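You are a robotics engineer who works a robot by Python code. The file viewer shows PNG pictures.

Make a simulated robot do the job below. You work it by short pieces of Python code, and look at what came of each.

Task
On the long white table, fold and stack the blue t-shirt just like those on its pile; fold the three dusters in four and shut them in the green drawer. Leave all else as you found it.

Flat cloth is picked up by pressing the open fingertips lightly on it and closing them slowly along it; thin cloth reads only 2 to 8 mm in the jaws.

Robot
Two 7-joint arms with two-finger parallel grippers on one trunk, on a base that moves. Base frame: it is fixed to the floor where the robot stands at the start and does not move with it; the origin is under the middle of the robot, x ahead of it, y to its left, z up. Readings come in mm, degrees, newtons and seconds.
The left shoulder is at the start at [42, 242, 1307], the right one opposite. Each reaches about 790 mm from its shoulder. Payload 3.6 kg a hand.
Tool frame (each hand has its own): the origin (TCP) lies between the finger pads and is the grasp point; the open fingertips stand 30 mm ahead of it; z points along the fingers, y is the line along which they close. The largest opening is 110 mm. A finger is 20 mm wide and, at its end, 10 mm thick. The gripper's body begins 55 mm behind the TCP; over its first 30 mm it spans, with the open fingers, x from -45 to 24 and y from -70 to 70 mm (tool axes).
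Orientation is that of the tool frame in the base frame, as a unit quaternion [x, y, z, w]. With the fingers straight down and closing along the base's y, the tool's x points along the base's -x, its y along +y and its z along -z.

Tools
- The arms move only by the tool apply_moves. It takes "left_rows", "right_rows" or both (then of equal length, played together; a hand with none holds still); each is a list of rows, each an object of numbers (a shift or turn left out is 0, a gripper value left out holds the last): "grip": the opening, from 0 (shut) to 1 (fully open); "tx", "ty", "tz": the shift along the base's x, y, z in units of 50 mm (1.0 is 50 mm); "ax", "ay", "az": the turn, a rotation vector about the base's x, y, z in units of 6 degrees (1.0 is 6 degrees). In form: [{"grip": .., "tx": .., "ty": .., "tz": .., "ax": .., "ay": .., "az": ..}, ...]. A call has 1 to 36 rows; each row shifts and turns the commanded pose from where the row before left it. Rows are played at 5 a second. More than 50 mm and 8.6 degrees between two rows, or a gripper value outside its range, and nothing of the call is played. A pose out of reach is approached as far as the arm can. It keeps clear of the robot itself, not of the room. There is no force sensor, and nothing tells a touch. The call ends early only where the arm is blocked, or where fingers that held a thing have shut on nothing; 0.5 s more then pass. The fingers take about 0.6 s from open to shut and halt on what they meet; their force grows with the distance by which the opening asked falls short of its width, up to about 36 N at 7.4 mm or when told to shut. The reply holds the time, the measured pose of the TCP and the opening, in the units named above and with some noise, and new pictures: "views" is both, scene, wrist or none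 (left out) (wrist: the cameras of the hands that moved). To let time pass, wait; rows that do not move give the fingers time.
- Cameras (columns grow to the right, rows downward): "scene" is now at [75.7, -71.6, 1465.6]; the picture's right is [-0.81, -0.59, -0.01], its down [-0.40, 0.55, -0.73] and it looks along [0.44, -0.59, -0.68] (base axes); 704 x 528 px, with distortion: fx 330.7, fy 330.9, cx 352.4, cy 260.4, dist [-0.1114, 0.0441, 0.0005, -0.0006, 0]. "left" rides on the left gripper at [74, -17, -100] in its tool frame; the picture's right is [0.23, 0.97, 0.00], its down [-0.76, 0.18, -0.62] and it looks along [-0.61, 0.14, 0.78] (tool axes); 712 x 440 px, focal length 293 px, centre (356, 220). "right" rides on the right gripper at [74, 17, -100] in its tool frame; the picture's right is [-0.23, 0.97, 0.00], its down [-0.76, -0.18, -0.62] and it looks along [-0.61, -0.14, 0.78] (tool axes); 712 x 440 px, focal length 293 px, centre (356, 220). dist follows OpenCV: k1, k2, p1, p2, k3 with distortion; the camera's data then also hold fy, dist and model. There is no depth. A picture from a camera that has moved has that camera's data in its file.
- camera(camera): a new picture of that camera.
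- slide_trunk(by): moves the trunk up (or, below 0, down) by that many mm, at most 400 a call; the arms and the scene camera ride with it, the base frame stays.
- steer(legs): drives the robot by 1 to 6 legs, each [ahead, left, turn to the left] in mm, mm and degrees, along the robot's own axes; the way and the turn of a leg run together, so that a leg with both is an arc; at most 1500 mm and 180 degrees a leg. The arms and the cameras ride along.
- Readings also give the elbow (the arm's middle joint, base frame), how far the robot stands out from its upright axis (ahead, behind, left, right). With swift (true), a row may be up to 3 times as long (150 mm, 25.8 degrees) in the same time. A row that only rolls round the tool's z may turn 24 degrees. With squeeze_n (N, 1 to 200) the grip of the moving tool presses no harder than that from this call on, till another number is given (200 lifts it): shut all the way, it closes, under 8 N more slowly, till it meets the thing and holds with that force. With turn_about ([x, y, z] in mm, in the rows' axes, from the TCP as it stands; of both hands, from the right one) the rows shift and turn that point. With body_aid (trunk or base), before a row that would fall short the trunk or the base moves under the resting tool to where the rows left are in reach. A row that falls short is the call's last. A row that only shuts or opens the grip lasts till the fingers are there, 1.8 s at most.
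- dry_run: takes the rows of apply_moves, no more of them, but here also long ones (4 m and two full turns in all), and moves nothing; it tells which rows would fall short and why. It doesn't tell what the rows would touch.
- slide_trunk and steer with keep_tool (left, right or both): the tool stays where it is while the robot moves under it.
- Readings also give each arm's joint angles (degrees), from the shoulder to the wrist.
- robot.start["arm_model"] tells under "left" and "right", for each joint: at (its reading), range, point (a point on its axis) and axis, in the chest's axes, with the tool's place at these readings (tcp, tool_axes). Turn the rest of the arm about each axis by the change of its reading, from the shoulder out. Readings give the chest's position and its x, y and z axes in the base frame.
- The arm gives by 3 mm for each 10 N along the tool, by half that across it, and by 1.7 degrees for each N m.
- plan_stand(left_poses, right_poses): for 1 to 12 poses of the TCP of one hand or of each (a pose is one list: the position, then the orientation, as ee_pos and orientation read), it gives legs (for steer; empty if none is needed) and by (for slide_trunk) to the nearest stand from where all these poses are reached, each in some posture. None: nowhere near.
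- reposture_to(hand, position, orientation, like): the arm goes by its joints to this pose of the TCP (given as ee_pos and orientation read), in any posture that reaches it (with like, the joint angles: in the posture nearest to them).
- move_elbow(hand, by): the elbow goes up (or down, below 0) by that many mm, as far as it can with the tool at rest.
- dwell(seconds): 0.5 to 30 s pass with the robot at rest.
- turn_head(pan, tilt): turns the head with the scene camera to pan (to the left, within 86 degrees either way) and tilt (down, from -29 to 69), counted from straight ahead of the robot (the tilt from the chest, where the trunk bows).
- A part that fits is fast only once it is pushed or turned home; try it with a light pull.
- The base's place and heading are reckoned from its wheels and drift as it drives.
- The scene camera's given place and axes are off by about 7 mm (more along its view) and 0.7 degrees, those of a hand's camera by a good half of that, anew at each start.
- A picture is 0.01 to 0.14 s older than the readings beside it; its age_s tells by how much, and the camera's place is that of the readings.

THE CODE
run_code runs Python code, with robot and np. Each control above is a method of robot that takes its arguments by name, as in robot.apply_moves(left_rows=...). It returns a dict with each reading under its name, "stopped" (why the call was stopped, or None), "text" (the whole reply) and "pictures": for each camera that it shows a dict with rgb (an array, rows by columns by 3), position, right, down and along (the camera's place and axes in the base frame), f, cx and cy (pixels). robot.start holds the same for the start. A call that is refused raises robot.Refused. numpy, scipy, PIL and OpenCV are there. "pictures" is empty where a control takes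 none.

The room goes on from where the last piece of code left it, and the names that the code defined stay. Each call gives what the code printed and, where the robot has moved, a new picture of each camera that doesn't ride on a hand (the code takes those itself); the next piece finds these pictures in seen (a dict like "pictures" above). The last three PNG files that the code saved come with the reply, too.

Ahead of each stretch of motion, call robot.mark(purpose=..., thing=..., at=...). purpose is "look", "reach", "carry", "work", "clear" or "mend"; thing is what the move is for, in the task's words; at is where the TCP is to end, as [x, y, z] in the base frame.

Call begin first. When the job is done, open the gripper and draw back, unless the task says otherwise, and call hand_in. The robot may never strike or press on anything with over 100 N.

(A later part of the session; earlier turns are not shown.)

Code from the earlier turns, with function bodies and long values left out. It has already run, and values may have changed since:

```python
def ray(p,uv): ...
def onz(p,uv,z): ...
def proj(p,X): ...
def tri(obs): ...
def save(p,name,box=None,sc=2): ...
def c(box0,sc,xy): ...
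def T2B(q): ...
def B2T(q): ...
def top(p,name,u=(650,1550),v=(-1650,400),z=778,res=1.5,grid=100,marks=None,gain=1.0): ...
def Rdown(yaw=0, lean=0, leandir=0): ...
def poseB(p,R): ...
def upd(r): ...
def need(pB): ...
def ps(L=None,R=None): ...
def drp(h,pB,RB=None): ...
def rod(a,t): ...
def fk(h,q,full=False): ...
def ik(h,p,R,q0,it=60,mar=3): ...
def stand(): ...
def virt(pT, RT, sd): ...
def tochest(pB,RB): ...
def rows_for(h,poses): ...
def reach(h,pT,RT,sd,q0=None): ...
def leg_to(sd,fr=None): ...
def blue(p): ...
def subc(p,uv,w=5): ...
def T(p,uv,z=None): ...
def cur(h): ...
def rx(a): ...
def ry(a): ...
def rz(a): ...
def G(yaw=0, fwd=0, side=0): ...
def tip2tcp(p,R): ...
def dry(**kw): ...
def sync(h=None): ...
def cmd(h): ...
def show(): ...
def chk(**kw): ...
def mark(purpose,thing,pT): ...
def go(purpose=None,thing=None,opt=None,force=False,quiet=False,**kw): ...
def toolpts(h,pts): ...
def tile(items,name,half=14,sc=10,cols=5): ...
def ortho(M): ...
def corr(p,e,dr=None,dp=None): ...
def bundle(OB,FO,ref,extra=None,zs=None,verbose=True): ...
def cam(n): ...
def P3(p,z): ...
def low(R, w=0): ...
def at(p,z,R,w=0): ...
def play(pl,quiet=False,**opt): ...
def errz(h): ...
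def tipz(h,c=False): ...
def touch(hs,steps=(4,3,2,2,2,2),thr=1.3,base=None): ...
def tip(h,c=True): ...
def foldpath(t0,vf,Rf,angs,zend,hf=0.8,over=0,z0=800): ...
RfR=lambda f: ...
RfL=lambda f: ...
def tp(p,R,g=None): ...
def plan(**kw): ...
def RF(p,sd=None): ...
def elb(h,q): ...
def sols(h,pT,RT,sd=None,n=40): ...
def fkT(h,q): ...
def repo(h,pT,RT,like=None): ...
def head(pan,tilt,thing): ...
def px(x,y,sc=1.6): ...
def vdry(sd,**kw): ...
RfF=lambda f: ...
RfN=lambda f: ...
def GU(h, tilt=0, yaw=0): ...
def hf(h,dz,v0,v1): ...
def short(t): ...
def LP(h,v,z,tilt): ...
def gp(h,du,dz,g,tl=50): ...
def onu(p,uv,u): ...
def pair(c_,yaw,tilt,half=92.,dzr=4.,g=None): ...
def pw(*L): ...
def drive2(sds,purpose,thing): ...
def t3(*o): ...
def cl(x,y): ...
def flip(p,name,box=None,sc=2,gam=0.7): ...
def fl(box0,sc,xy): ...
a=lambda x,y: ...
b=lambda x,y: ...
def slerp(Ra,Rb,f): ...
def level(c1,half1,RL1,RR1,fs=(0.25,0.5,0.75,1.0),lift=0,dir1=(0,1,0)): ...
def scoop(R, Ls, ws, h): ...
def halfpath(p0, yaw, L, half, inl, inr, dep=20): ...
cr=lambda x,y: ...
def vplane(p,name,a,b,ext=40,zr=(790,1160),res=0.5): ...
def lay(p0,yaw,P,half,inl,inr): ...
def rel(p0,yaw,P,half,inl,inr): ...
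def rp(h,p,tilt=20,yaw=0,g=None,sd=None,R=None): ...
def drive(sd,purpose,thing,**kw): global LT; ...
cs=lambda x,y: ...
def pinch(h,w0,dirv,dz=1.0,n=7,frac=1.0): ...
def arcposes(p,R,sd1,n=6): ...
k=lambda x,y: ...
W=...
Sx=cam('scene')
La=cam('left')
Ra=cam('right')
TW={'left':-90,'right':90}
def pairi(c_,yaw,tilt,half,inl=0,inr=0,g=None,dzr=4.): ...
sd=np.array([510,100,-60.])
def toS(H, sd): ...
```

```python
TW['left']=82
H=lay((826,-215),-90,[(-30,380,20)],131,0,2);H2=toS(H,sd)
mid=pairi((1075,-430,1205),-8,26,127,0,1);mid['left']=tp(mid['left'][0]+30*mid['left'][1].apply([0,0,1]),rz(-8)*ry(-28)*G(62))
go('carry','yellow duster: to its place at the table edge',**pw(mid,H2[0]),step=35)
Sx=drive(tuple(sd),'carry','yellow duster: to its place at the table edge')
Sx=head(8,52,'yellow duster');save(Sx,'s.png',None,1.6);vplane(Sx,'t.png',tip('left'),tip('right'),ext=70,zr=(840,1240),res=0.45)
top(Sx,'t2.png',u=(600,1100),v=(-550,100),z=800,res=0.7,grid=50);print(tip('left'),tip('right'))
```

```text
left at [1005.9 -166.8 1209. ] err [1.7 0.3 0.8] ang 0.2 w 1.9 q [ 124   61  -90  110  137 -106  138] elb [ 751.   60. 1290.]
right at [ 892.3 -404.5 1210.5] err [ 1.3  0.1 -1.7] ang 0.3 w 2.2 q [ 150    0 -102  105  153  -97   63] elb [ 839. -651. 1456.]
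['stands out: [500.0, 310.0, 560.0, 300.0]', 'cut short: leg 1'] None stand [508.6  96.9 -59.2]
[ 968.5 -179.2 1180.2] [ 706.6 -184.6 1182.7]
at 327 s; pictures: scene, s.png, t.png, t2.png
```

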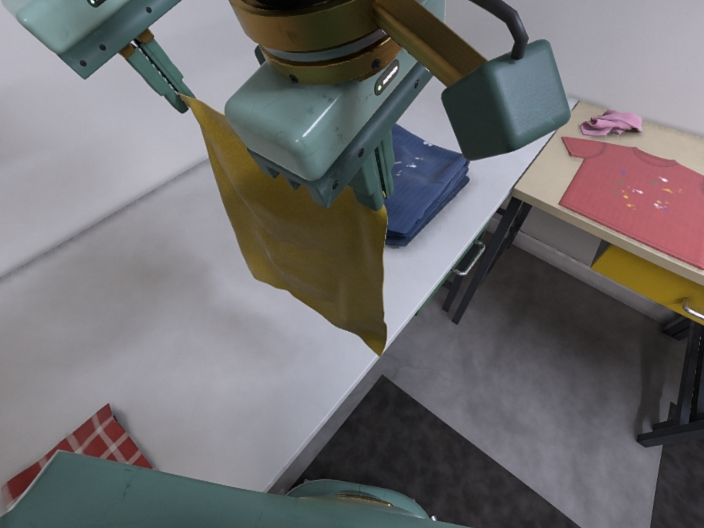

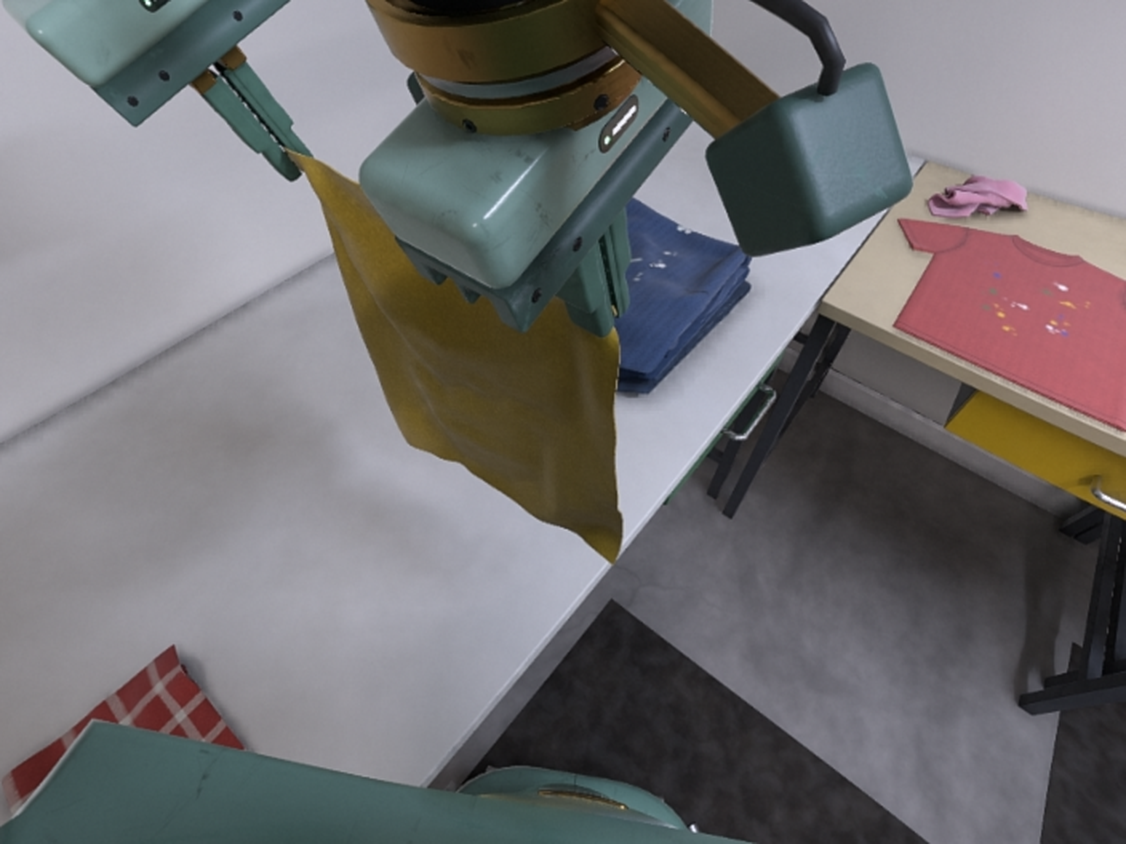

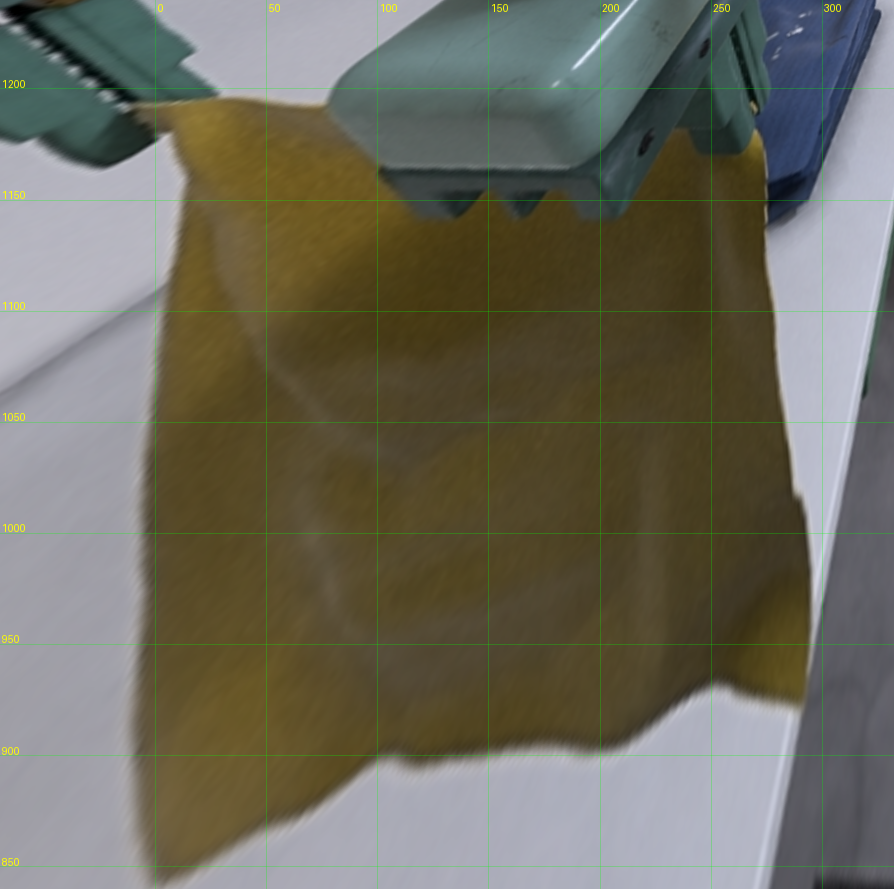

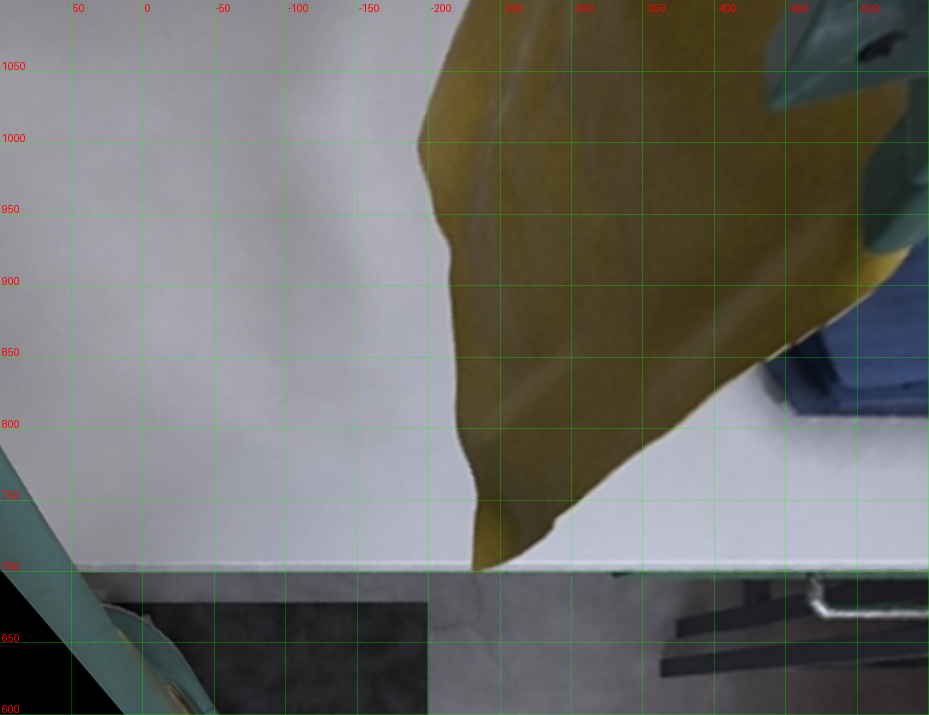

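```python
print([l for l in LT.split('\n') if 'short' in l or 'bump' in l or 'stop' in l])
H=lay((831,-212),-90,[(-35,305,12),(-12,268,8),(60,228,5),(135,170,4),(160,135,4)],133,0,2)
go('work','yellow duster: first fold',**pw(*H),step=32)
Sx=cam('scene');Ra=cam('right');La=cam('left');save(Ra,'r.png',None,1.6);save(Sx,'s.png',(180,120,480,400),3.6);top(Sx,'t.png',u=(620,1060),v=(-480,-130),z=800,res=0.45,grid=50,gain=1.3);
```

```text
['cut short: leg 1']
left at [ 960.9 -369.7  965.4] err [-3.1  0.2  0.5] ang 0.3 w 1.9 q [ 94  16 -96  53 119 -94 116] elb [ 960.  -69. 1188.]
right at [ 693.9 -369.6  968.5] err [-3.1  0.3 -0.4] ang 0.2 w 1.9 q [ 109   20 -116   96  117  -79   36] elb [ 418. -383. 1260.]
at 331 s; pictures: scene, r.png, s.png, t.png
```

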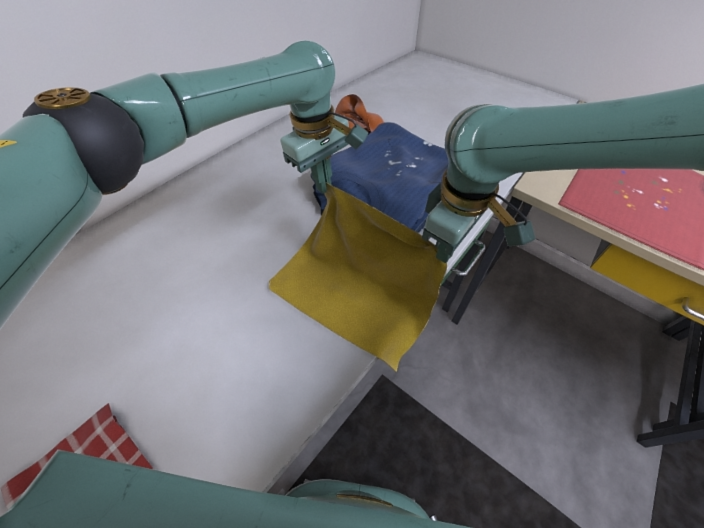

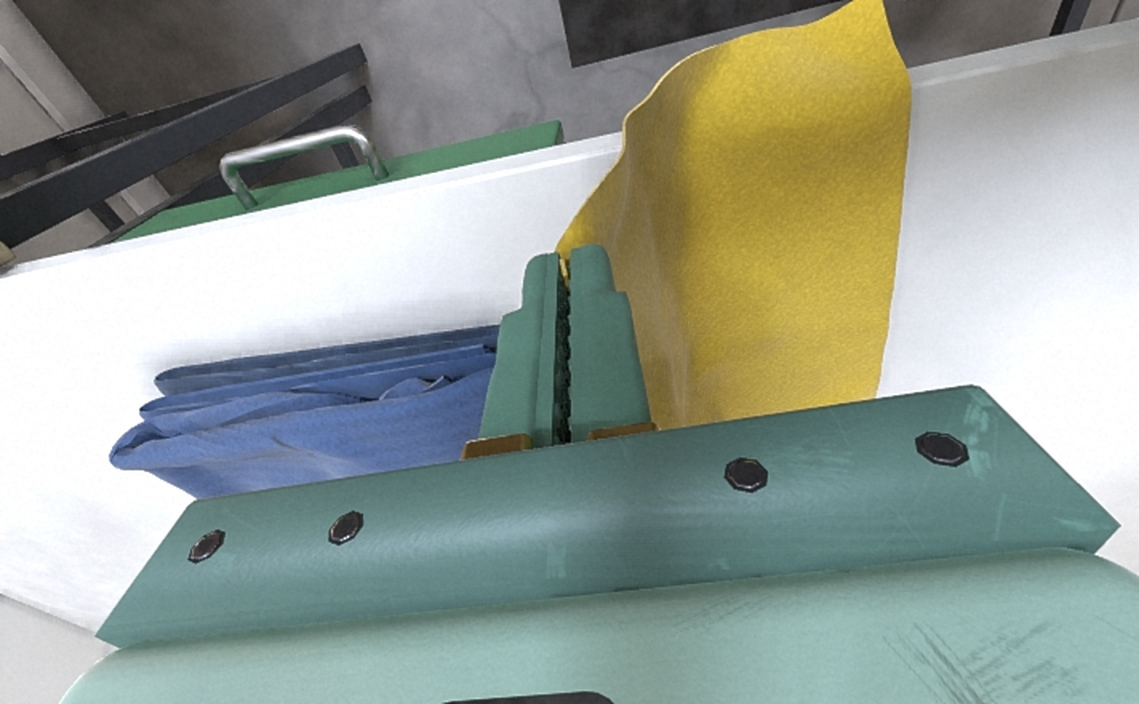

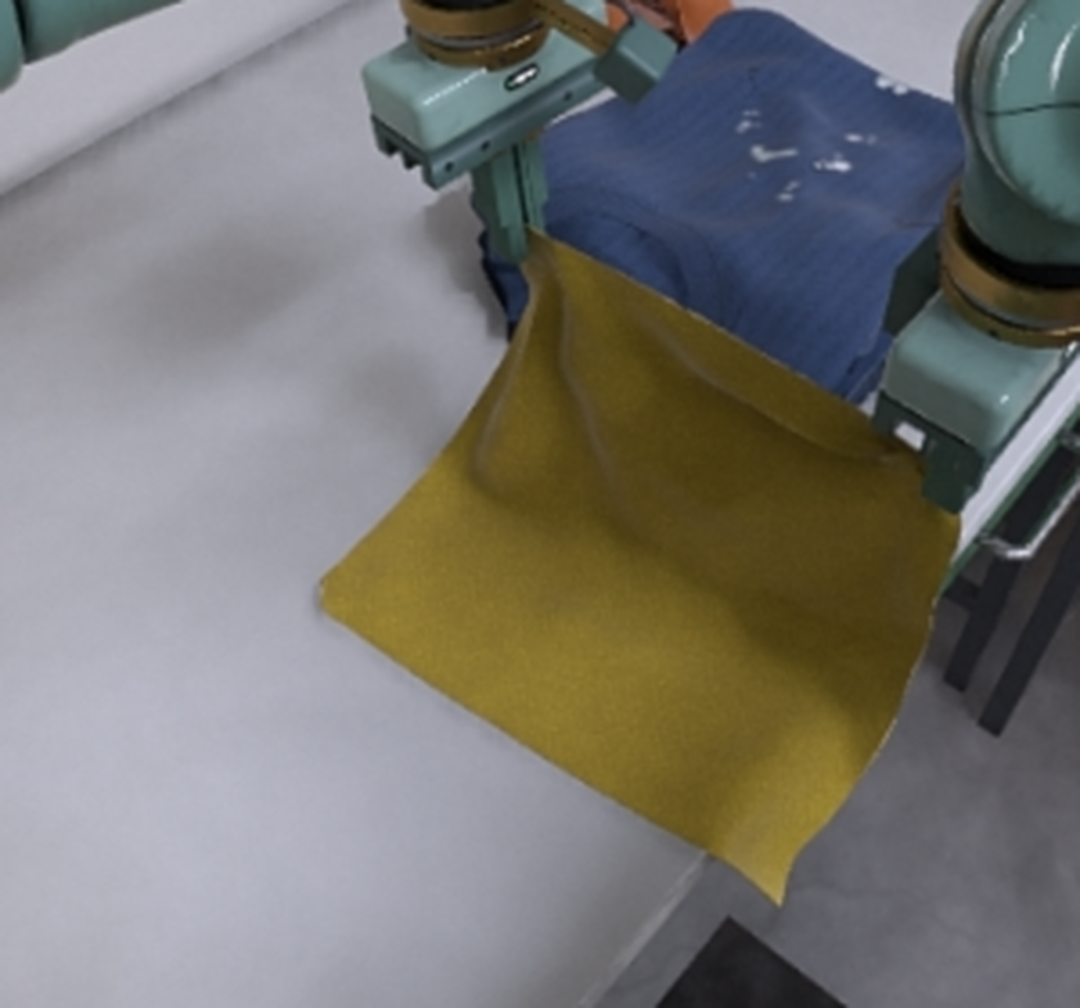

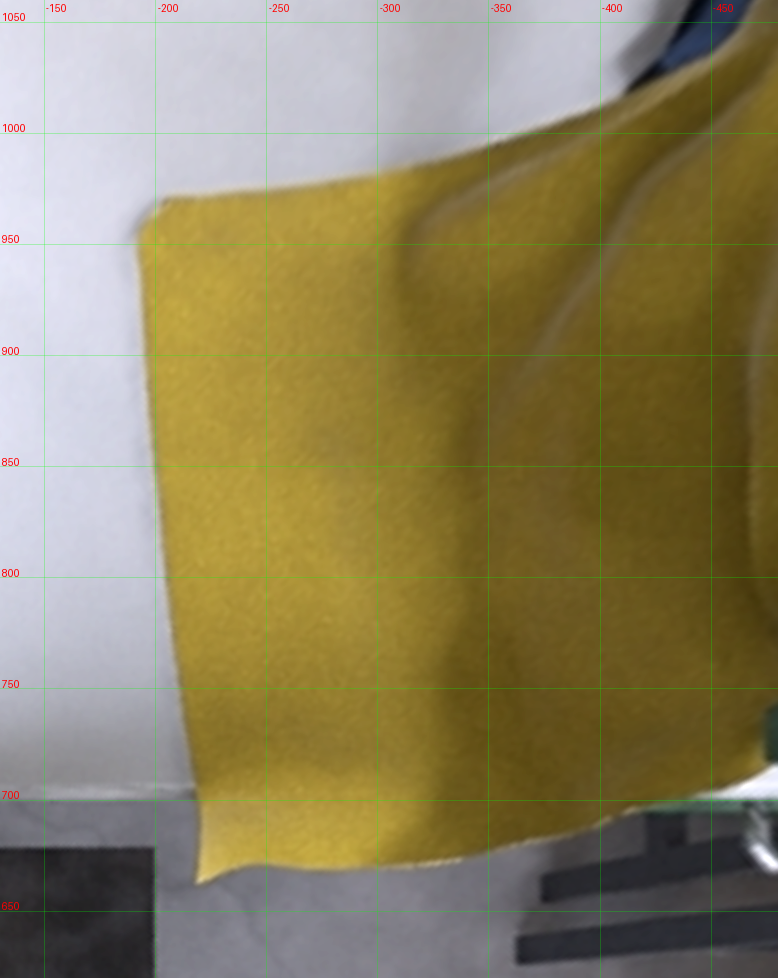

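```python
Sd1,Rd1=Sx,Ra
def lay2(p0,yaw,P,half,inl,inr,dy=0,side=0):
    e=rz(yaw).apply([1,0,0]);n=rz(yaw).apply([0,1,0]);Z=np.array([0,0,1.]);p0=np.array([p0[0],p0[1],800.])
    return [pairi(p0+e*q[0]+Z*q[1]+n*side,yaw+dy*q[4] if len(q)>4 else yaw+dy,q[2],half,inl,inr,q[3] if len(q)>3 else None) for q in P]
H=lay2((823,-205.5),-84.5,[(155,115,8,None,0),(112,84,15,None,0.6),(70,50,22,None,1),(40,25,28,None,1)],133,0,2,dy=4.5,side=-3)
print(chk(**pw(*H)))
go(**pw(*H),step=22)
Sx=cam('scene');Ra=cam('right');La=cam('left');save(Ra,'r.png',None,1.6);save(La,'l.png',None,1.6);top(Sx,'t.png',u=(620,1060),v=(-480,-130),z=803,res=0.45,grid=50,gain=1.3);
```

```text
('every row is in reach', 7)
left at [ 949.3 -208.5  852.6] err [-3.1  0.1  1.1] ang 0.3 w 1.9 q [  76   54 -101  111   59  -59  152] elb [1052.  119. 1130.]
right at [ 686.4 -255.3  856.1] err [-3.  -0.3  0.6] ang 0.2 w 2.1 q [ 100    0 -130  112   80  -87   82] elb [ 519. -340. 1204.]
at 334 s; pictures: scene, r.png, l.png, t.png
```

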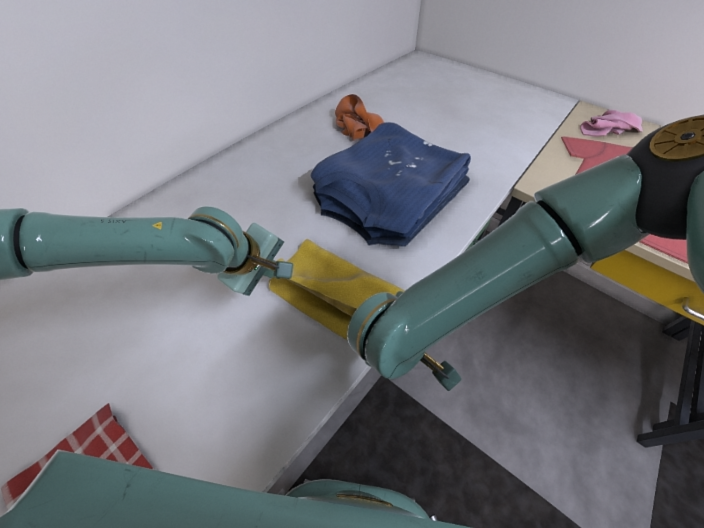

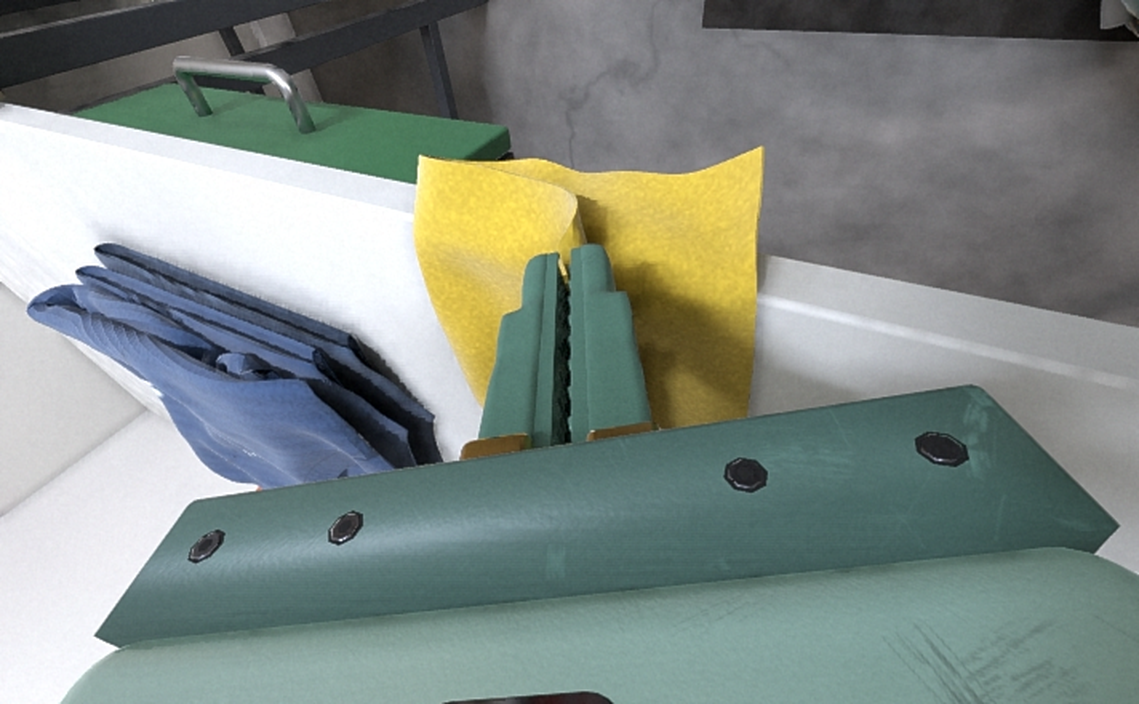

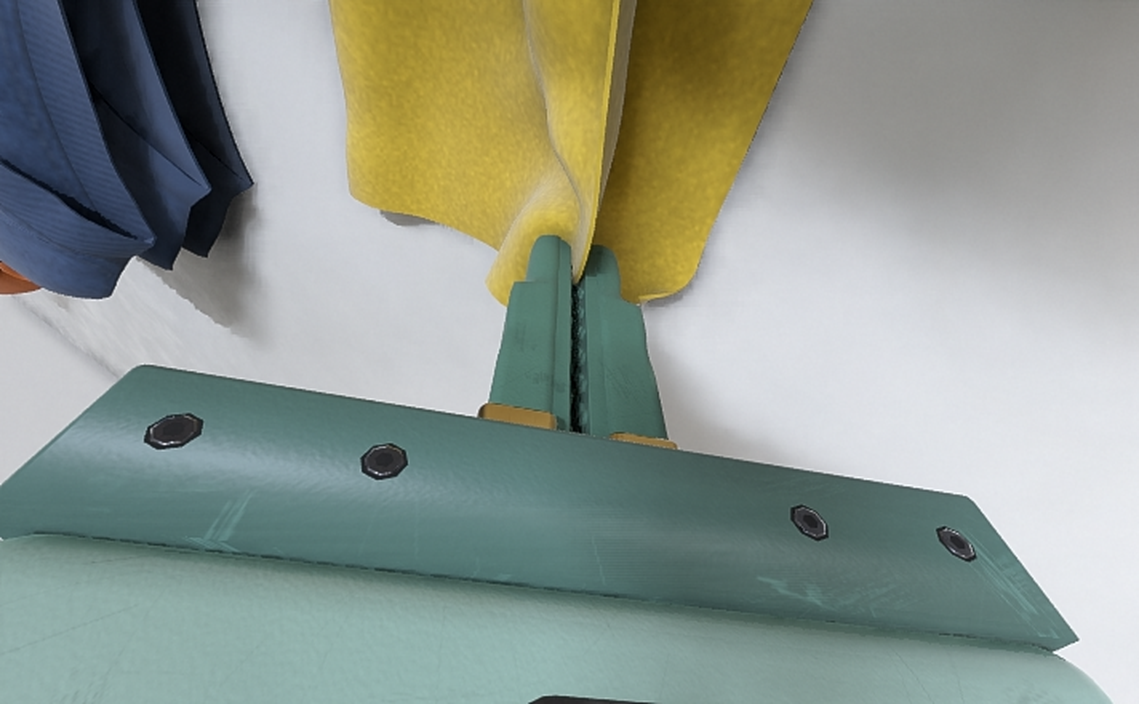

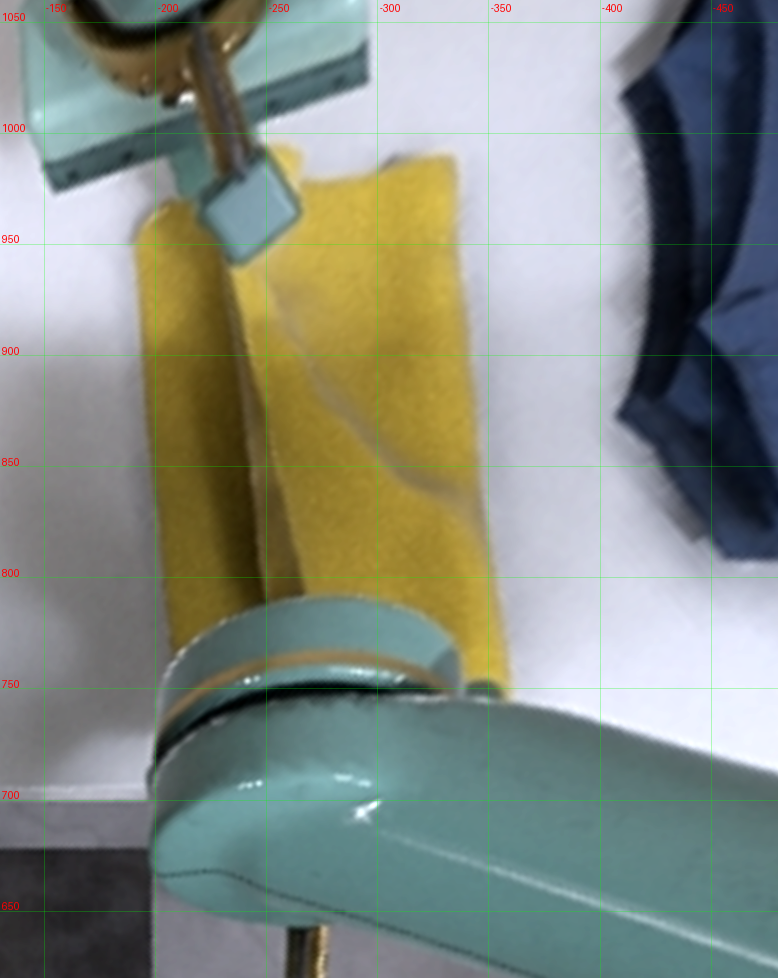

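```python
H=lay2((825,-205.5),-84.5,[(30,14,30,None),(30,16,27,14),(28,18,23,26)],133,0,2,dy=4.5,side=-3)
print(chk(**pw(*H)))
go(**pw(*H[:1]),nmin=2,quiet=True);go('clear','yellow duster',**pw(*H[1:]),nmin=3)
Sx=cam('scene');Ra=cam('right');La=cam('left');save(Ra,'r.png',(200,20,520,280),3.2);save(La,'l.png',(200,0,520,280),3.2);top(Sx,'t.png',u=(620,1060),v=(-480,-130),z=803,res=0.45,grid=50,gain=1.3);
```

```text
('every row is in reach', 2)
left at [ 950.8 -198.7  845.1] err [-2.9  0.3 -0.5] ang 0.2 w 25.9 q [  78   53 -103  110   66  -61  150] elb [1052.  114. 1135.]
right at [ 687.7 -245.1  849.3] err [-3.   0.3 -0.3] ang 0.3 w 26.1 q [  98    1 -128  110   81  -83   77] elb [ 514. -343. 1197.]
at 337 s; pictures: scene, r.png, l.png, t.png
```

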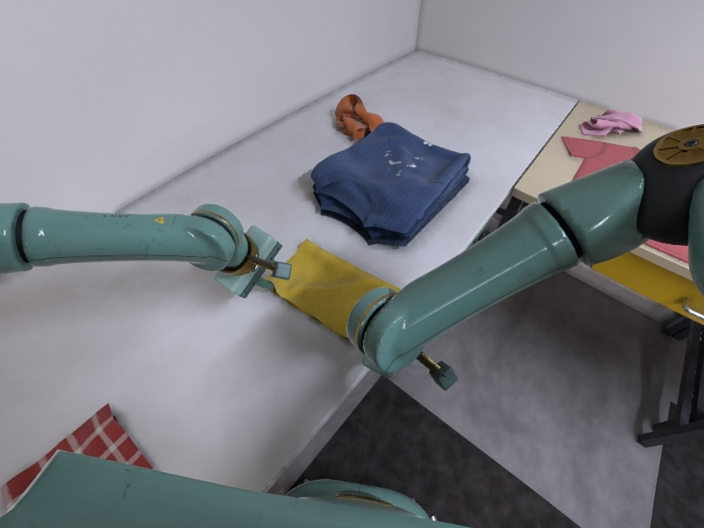

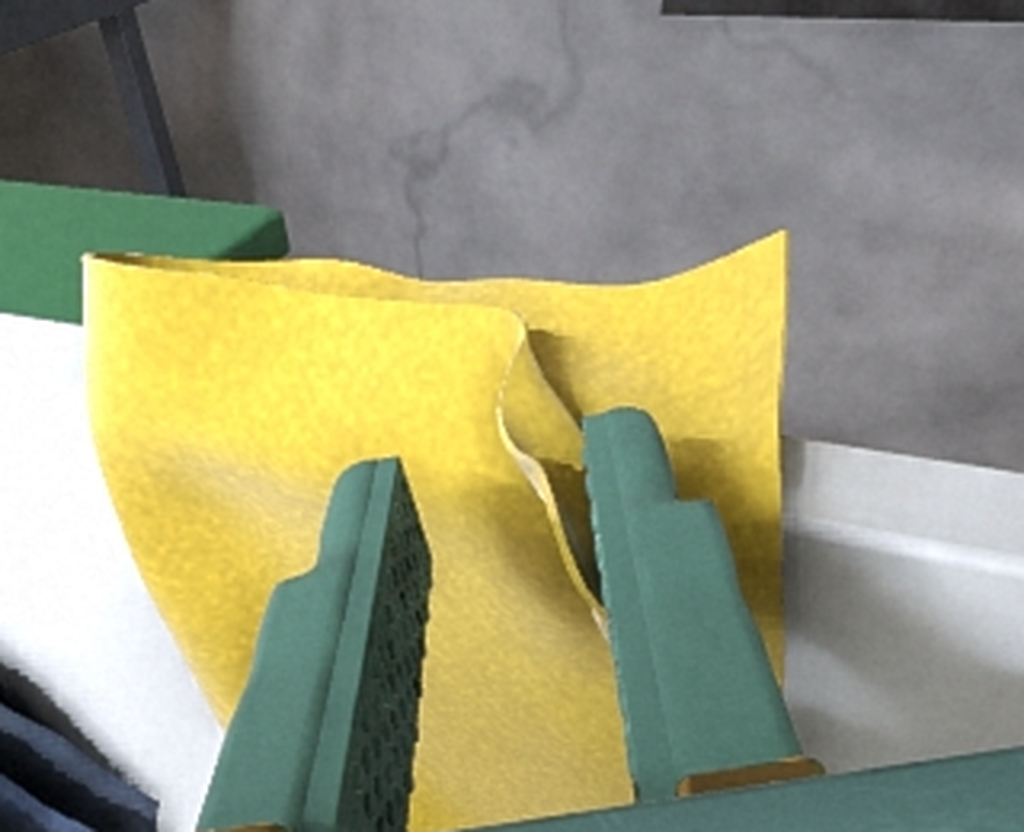

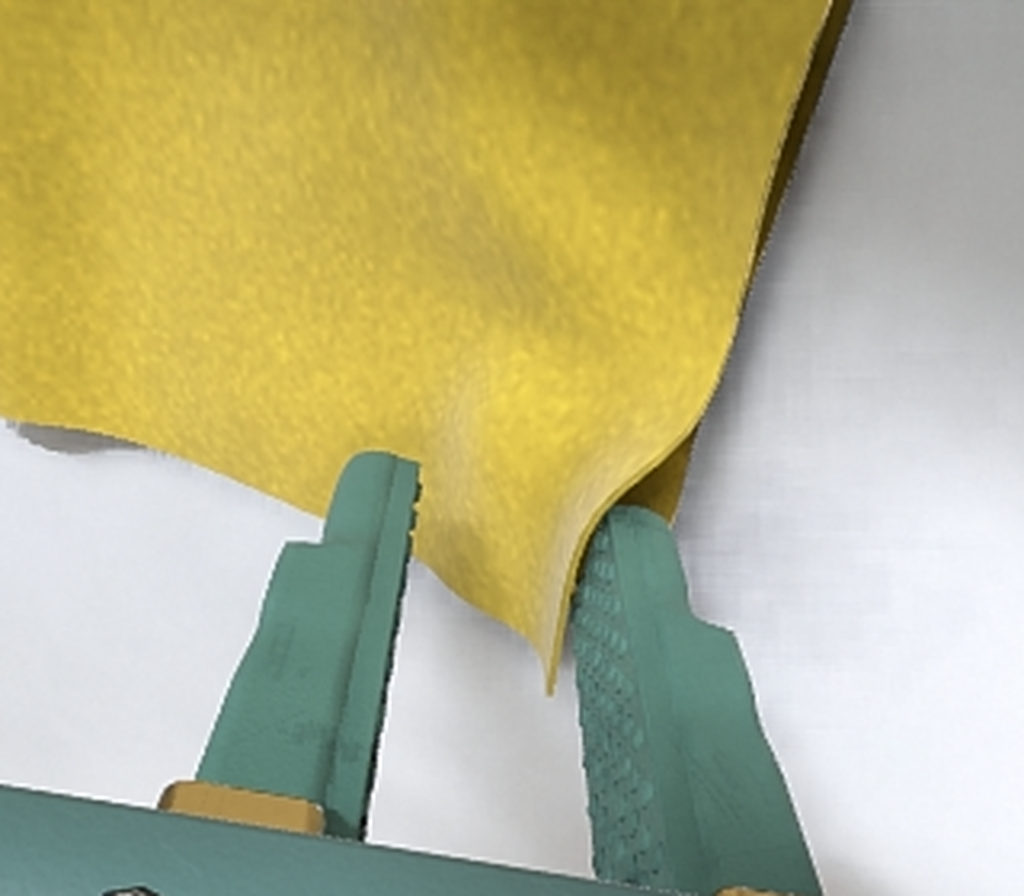

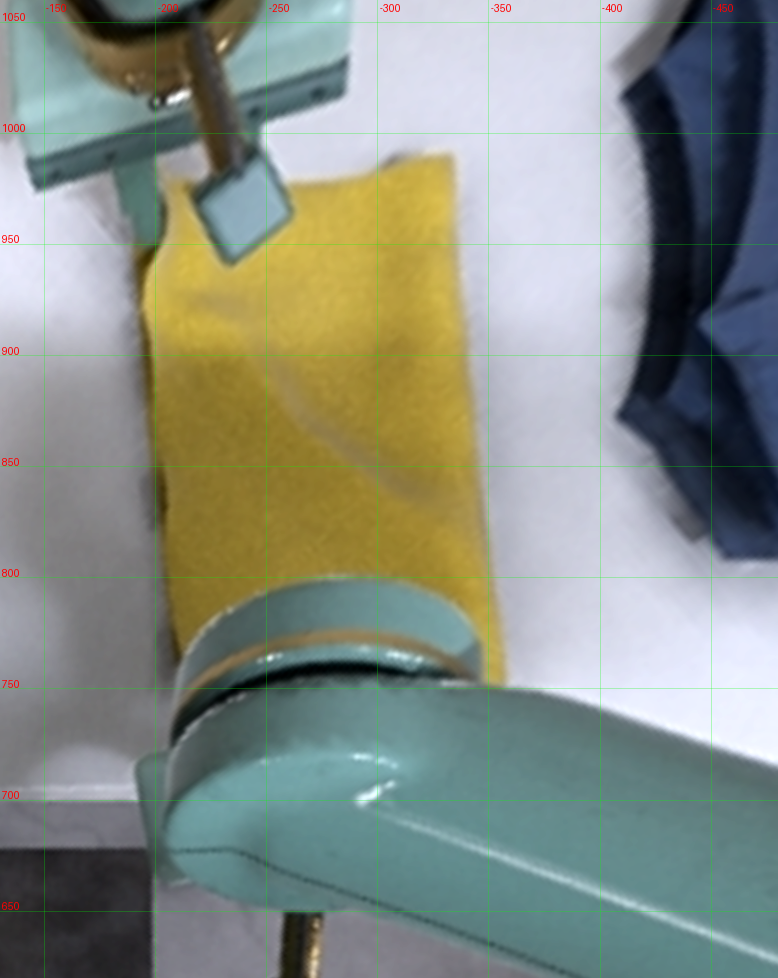

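```python
HR=lay2((825,-205.5),-84.5,[(14,14,15,26),(-8,12,7,26),(-30,12,2,26),(-34,45,0,30),(-30,110,0,40)],133,0,2,dy=4.5,side=-3)
HL=lay2((825,-205.5),-84.5,[(16,16,18,26),(4,14,12,26),(-12,14,8,26),(-22,45,6,30),(-25,110,6,40)],133,0,2,dy=4.5,side=-3)
W=dict(left=[o['left'] for o in HL],right=[o['right'] for o in HR])
go('clear','yellow duster',**W,step=18)
Sx=cam('scene');Ra=cam('right');La=cam('left');save(Ra,'r.png',None,1.6);save(La,'l.png',None,1.6);top(Sx,'t.png',u=(620,1060),v=(-480,-130),z=803,res=0.45,grid=50,gain=1.3);
```

```text
left at [ 947.2 -153.8  939.7] err [-2.8  0.9 -0.1] ang 0.3 w 38.9 q [  96   56 -105  117  102  -85  149] elb [1061.  121. 1200.]
right at [ 683.7 -199.   943.8] err [-3.4  0.2 -0.2] ang 0.1 w 40.0 q [ 107   10 -114  116  108  -75   57] elb [ 471. -365. 1251.]
at 340 s; pictures: scene, r.png, l.png, t.png
```

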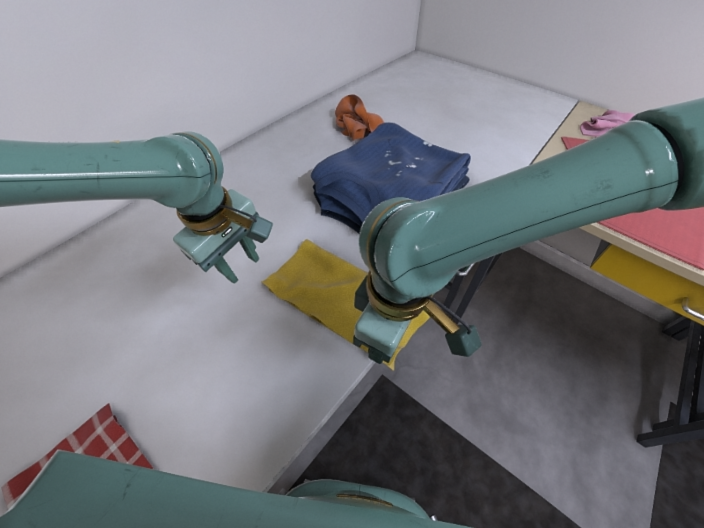

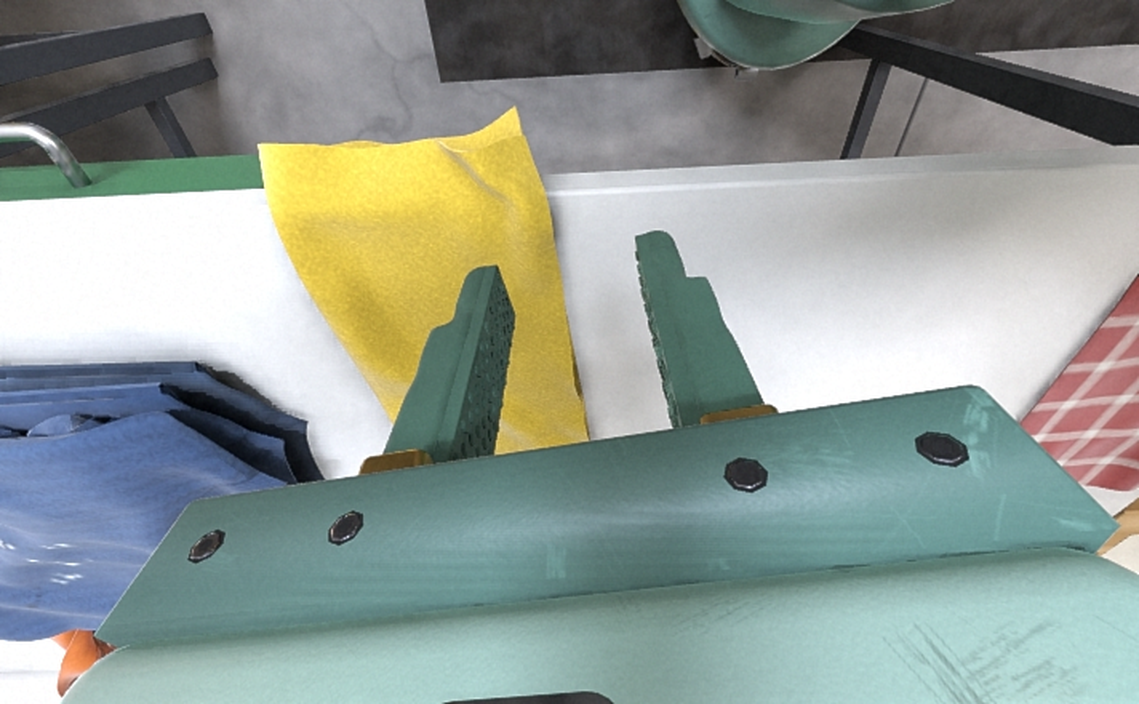

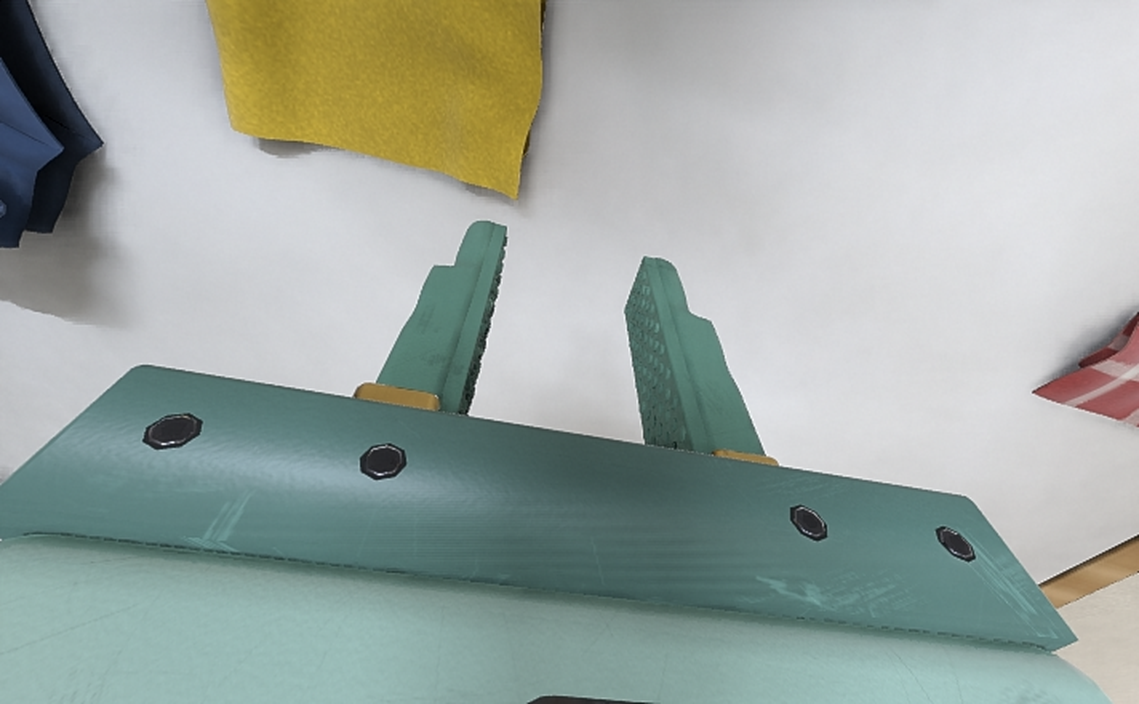

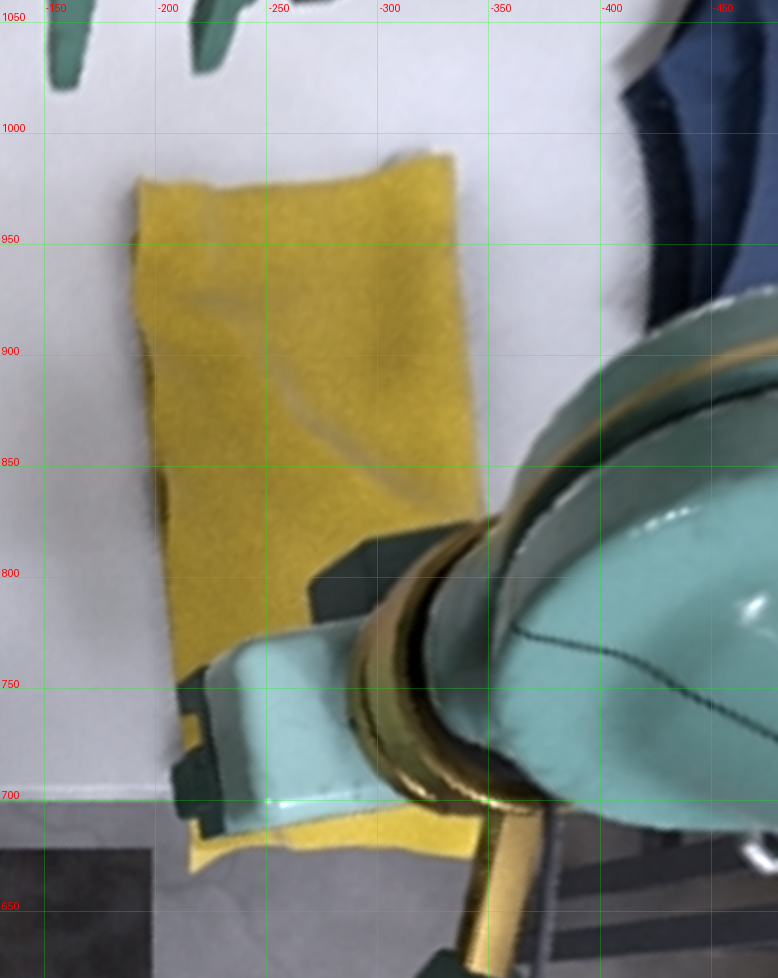

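```python
TW['left']=-90
W=dict(left=[rp('left',(450,220,970),R=ry(-10)*G(-10),g=42),rp('left',(450,260,1000),R=ry(-12)*G(-60),g=42)],right=[rp('right',(420,-100,970),10,0,42),rp('right',(460,-260,1000),14,0,42)])
go('reach','orange duster',**W,astep=8)
Sx=drive((535,-500,-55),'reach','orange duster')
Sx=head(26,42,'orange duster');save(Sx,'s.png',None,1.6);La=cam('left');save(La,'l.png',None,1.6)
```

```text
left at [ 956.1 -152.1 1029.1] err [-2.9 -0.6 -0.2] ang 0.2 w 41.9 q [  98   60  -91  123  111 -102   35] elb [1064.  142. 1214.]
right at [ 513.4 -426.  1028.4] err [-3.5 -0.5 -0.7] ang 0.4 w 43.0 q [ 117   60 -114  123  108  -87   -1] elb [ 205. -365. 1260.]
['stands out: [490.0, 310.0, 560.0, 580.0]'] None stand [ 542.  -482.3  -54.3]
at 351 s; pictures: scene, s.png, l.png
```

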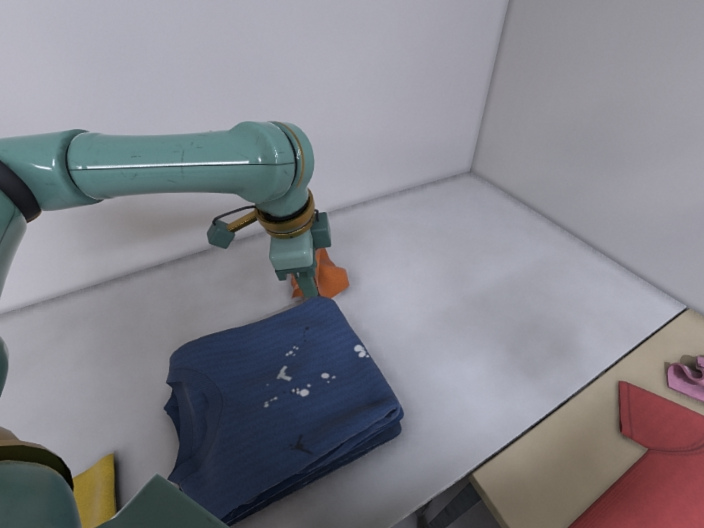

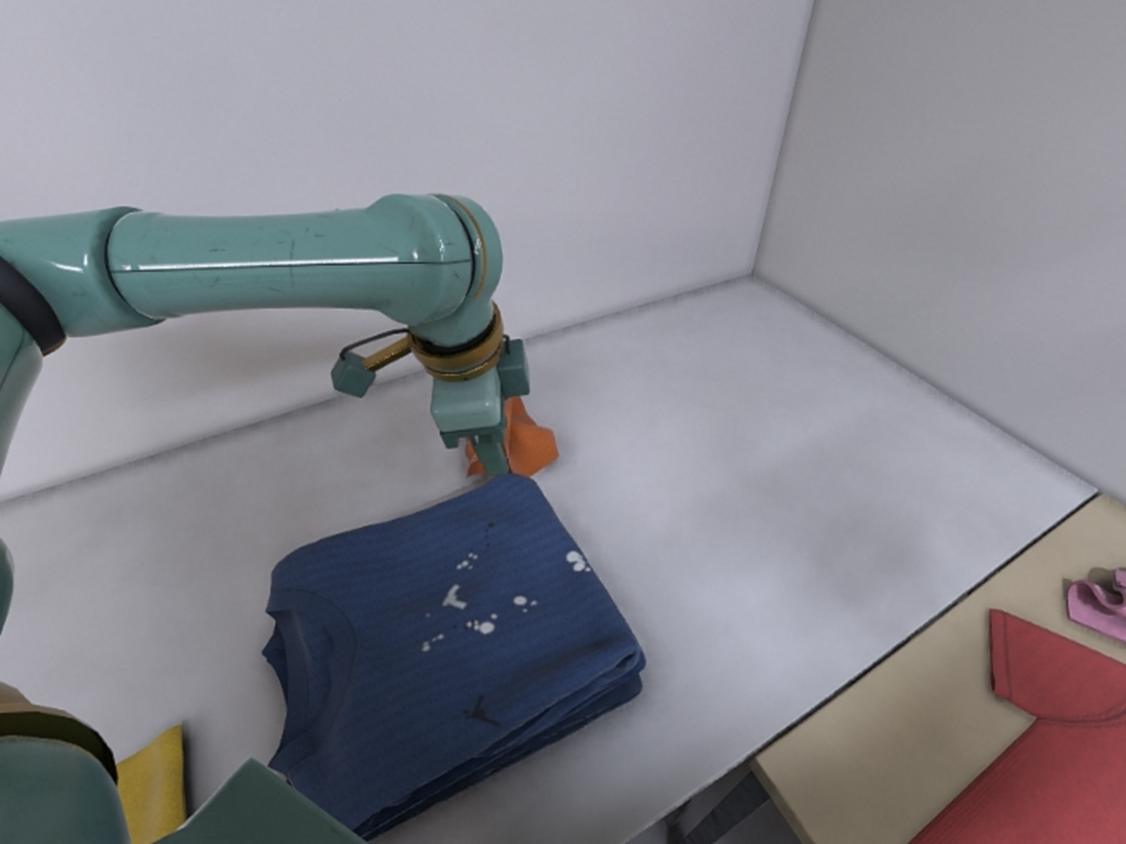

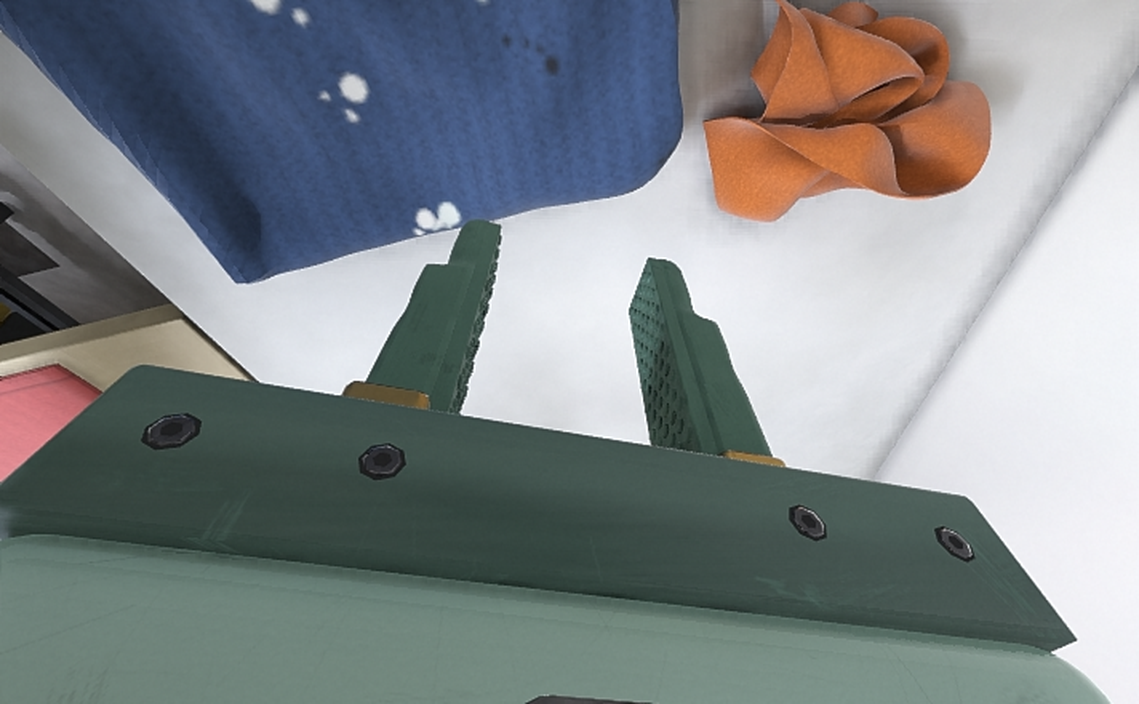

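```python
Lo1=La
go('reach','orange duster',left=[tp((1135,-700,925),G(-50,0),42)])
La=cam('left');Lo2=La;save(La,'l.png',(150,0,560,300),3.2);Sx=cam('scene');save(Sx,'s.png',(260,200,390,320),8);save(Lo1,'l2.png',(425,0,635,150),6)
```

```text
left at [1133.8 -697.3  955.5] err [-1.2  2.7  0.5] ang 0.1 w 41.9 q [ 94  58 -96  90 117 -96  66] elb [1086. -405. 1196.]
right at [  584.2 -1004.1  1027.7] err [-0.9  0.3  0.3] ang 0.0 w 43.0 q [ 118   61 -114  125  108  -88    1] elb [ 268. -965. 1262.]
at 354 s; pictures: scene, l.png, s.png, l2.png
```

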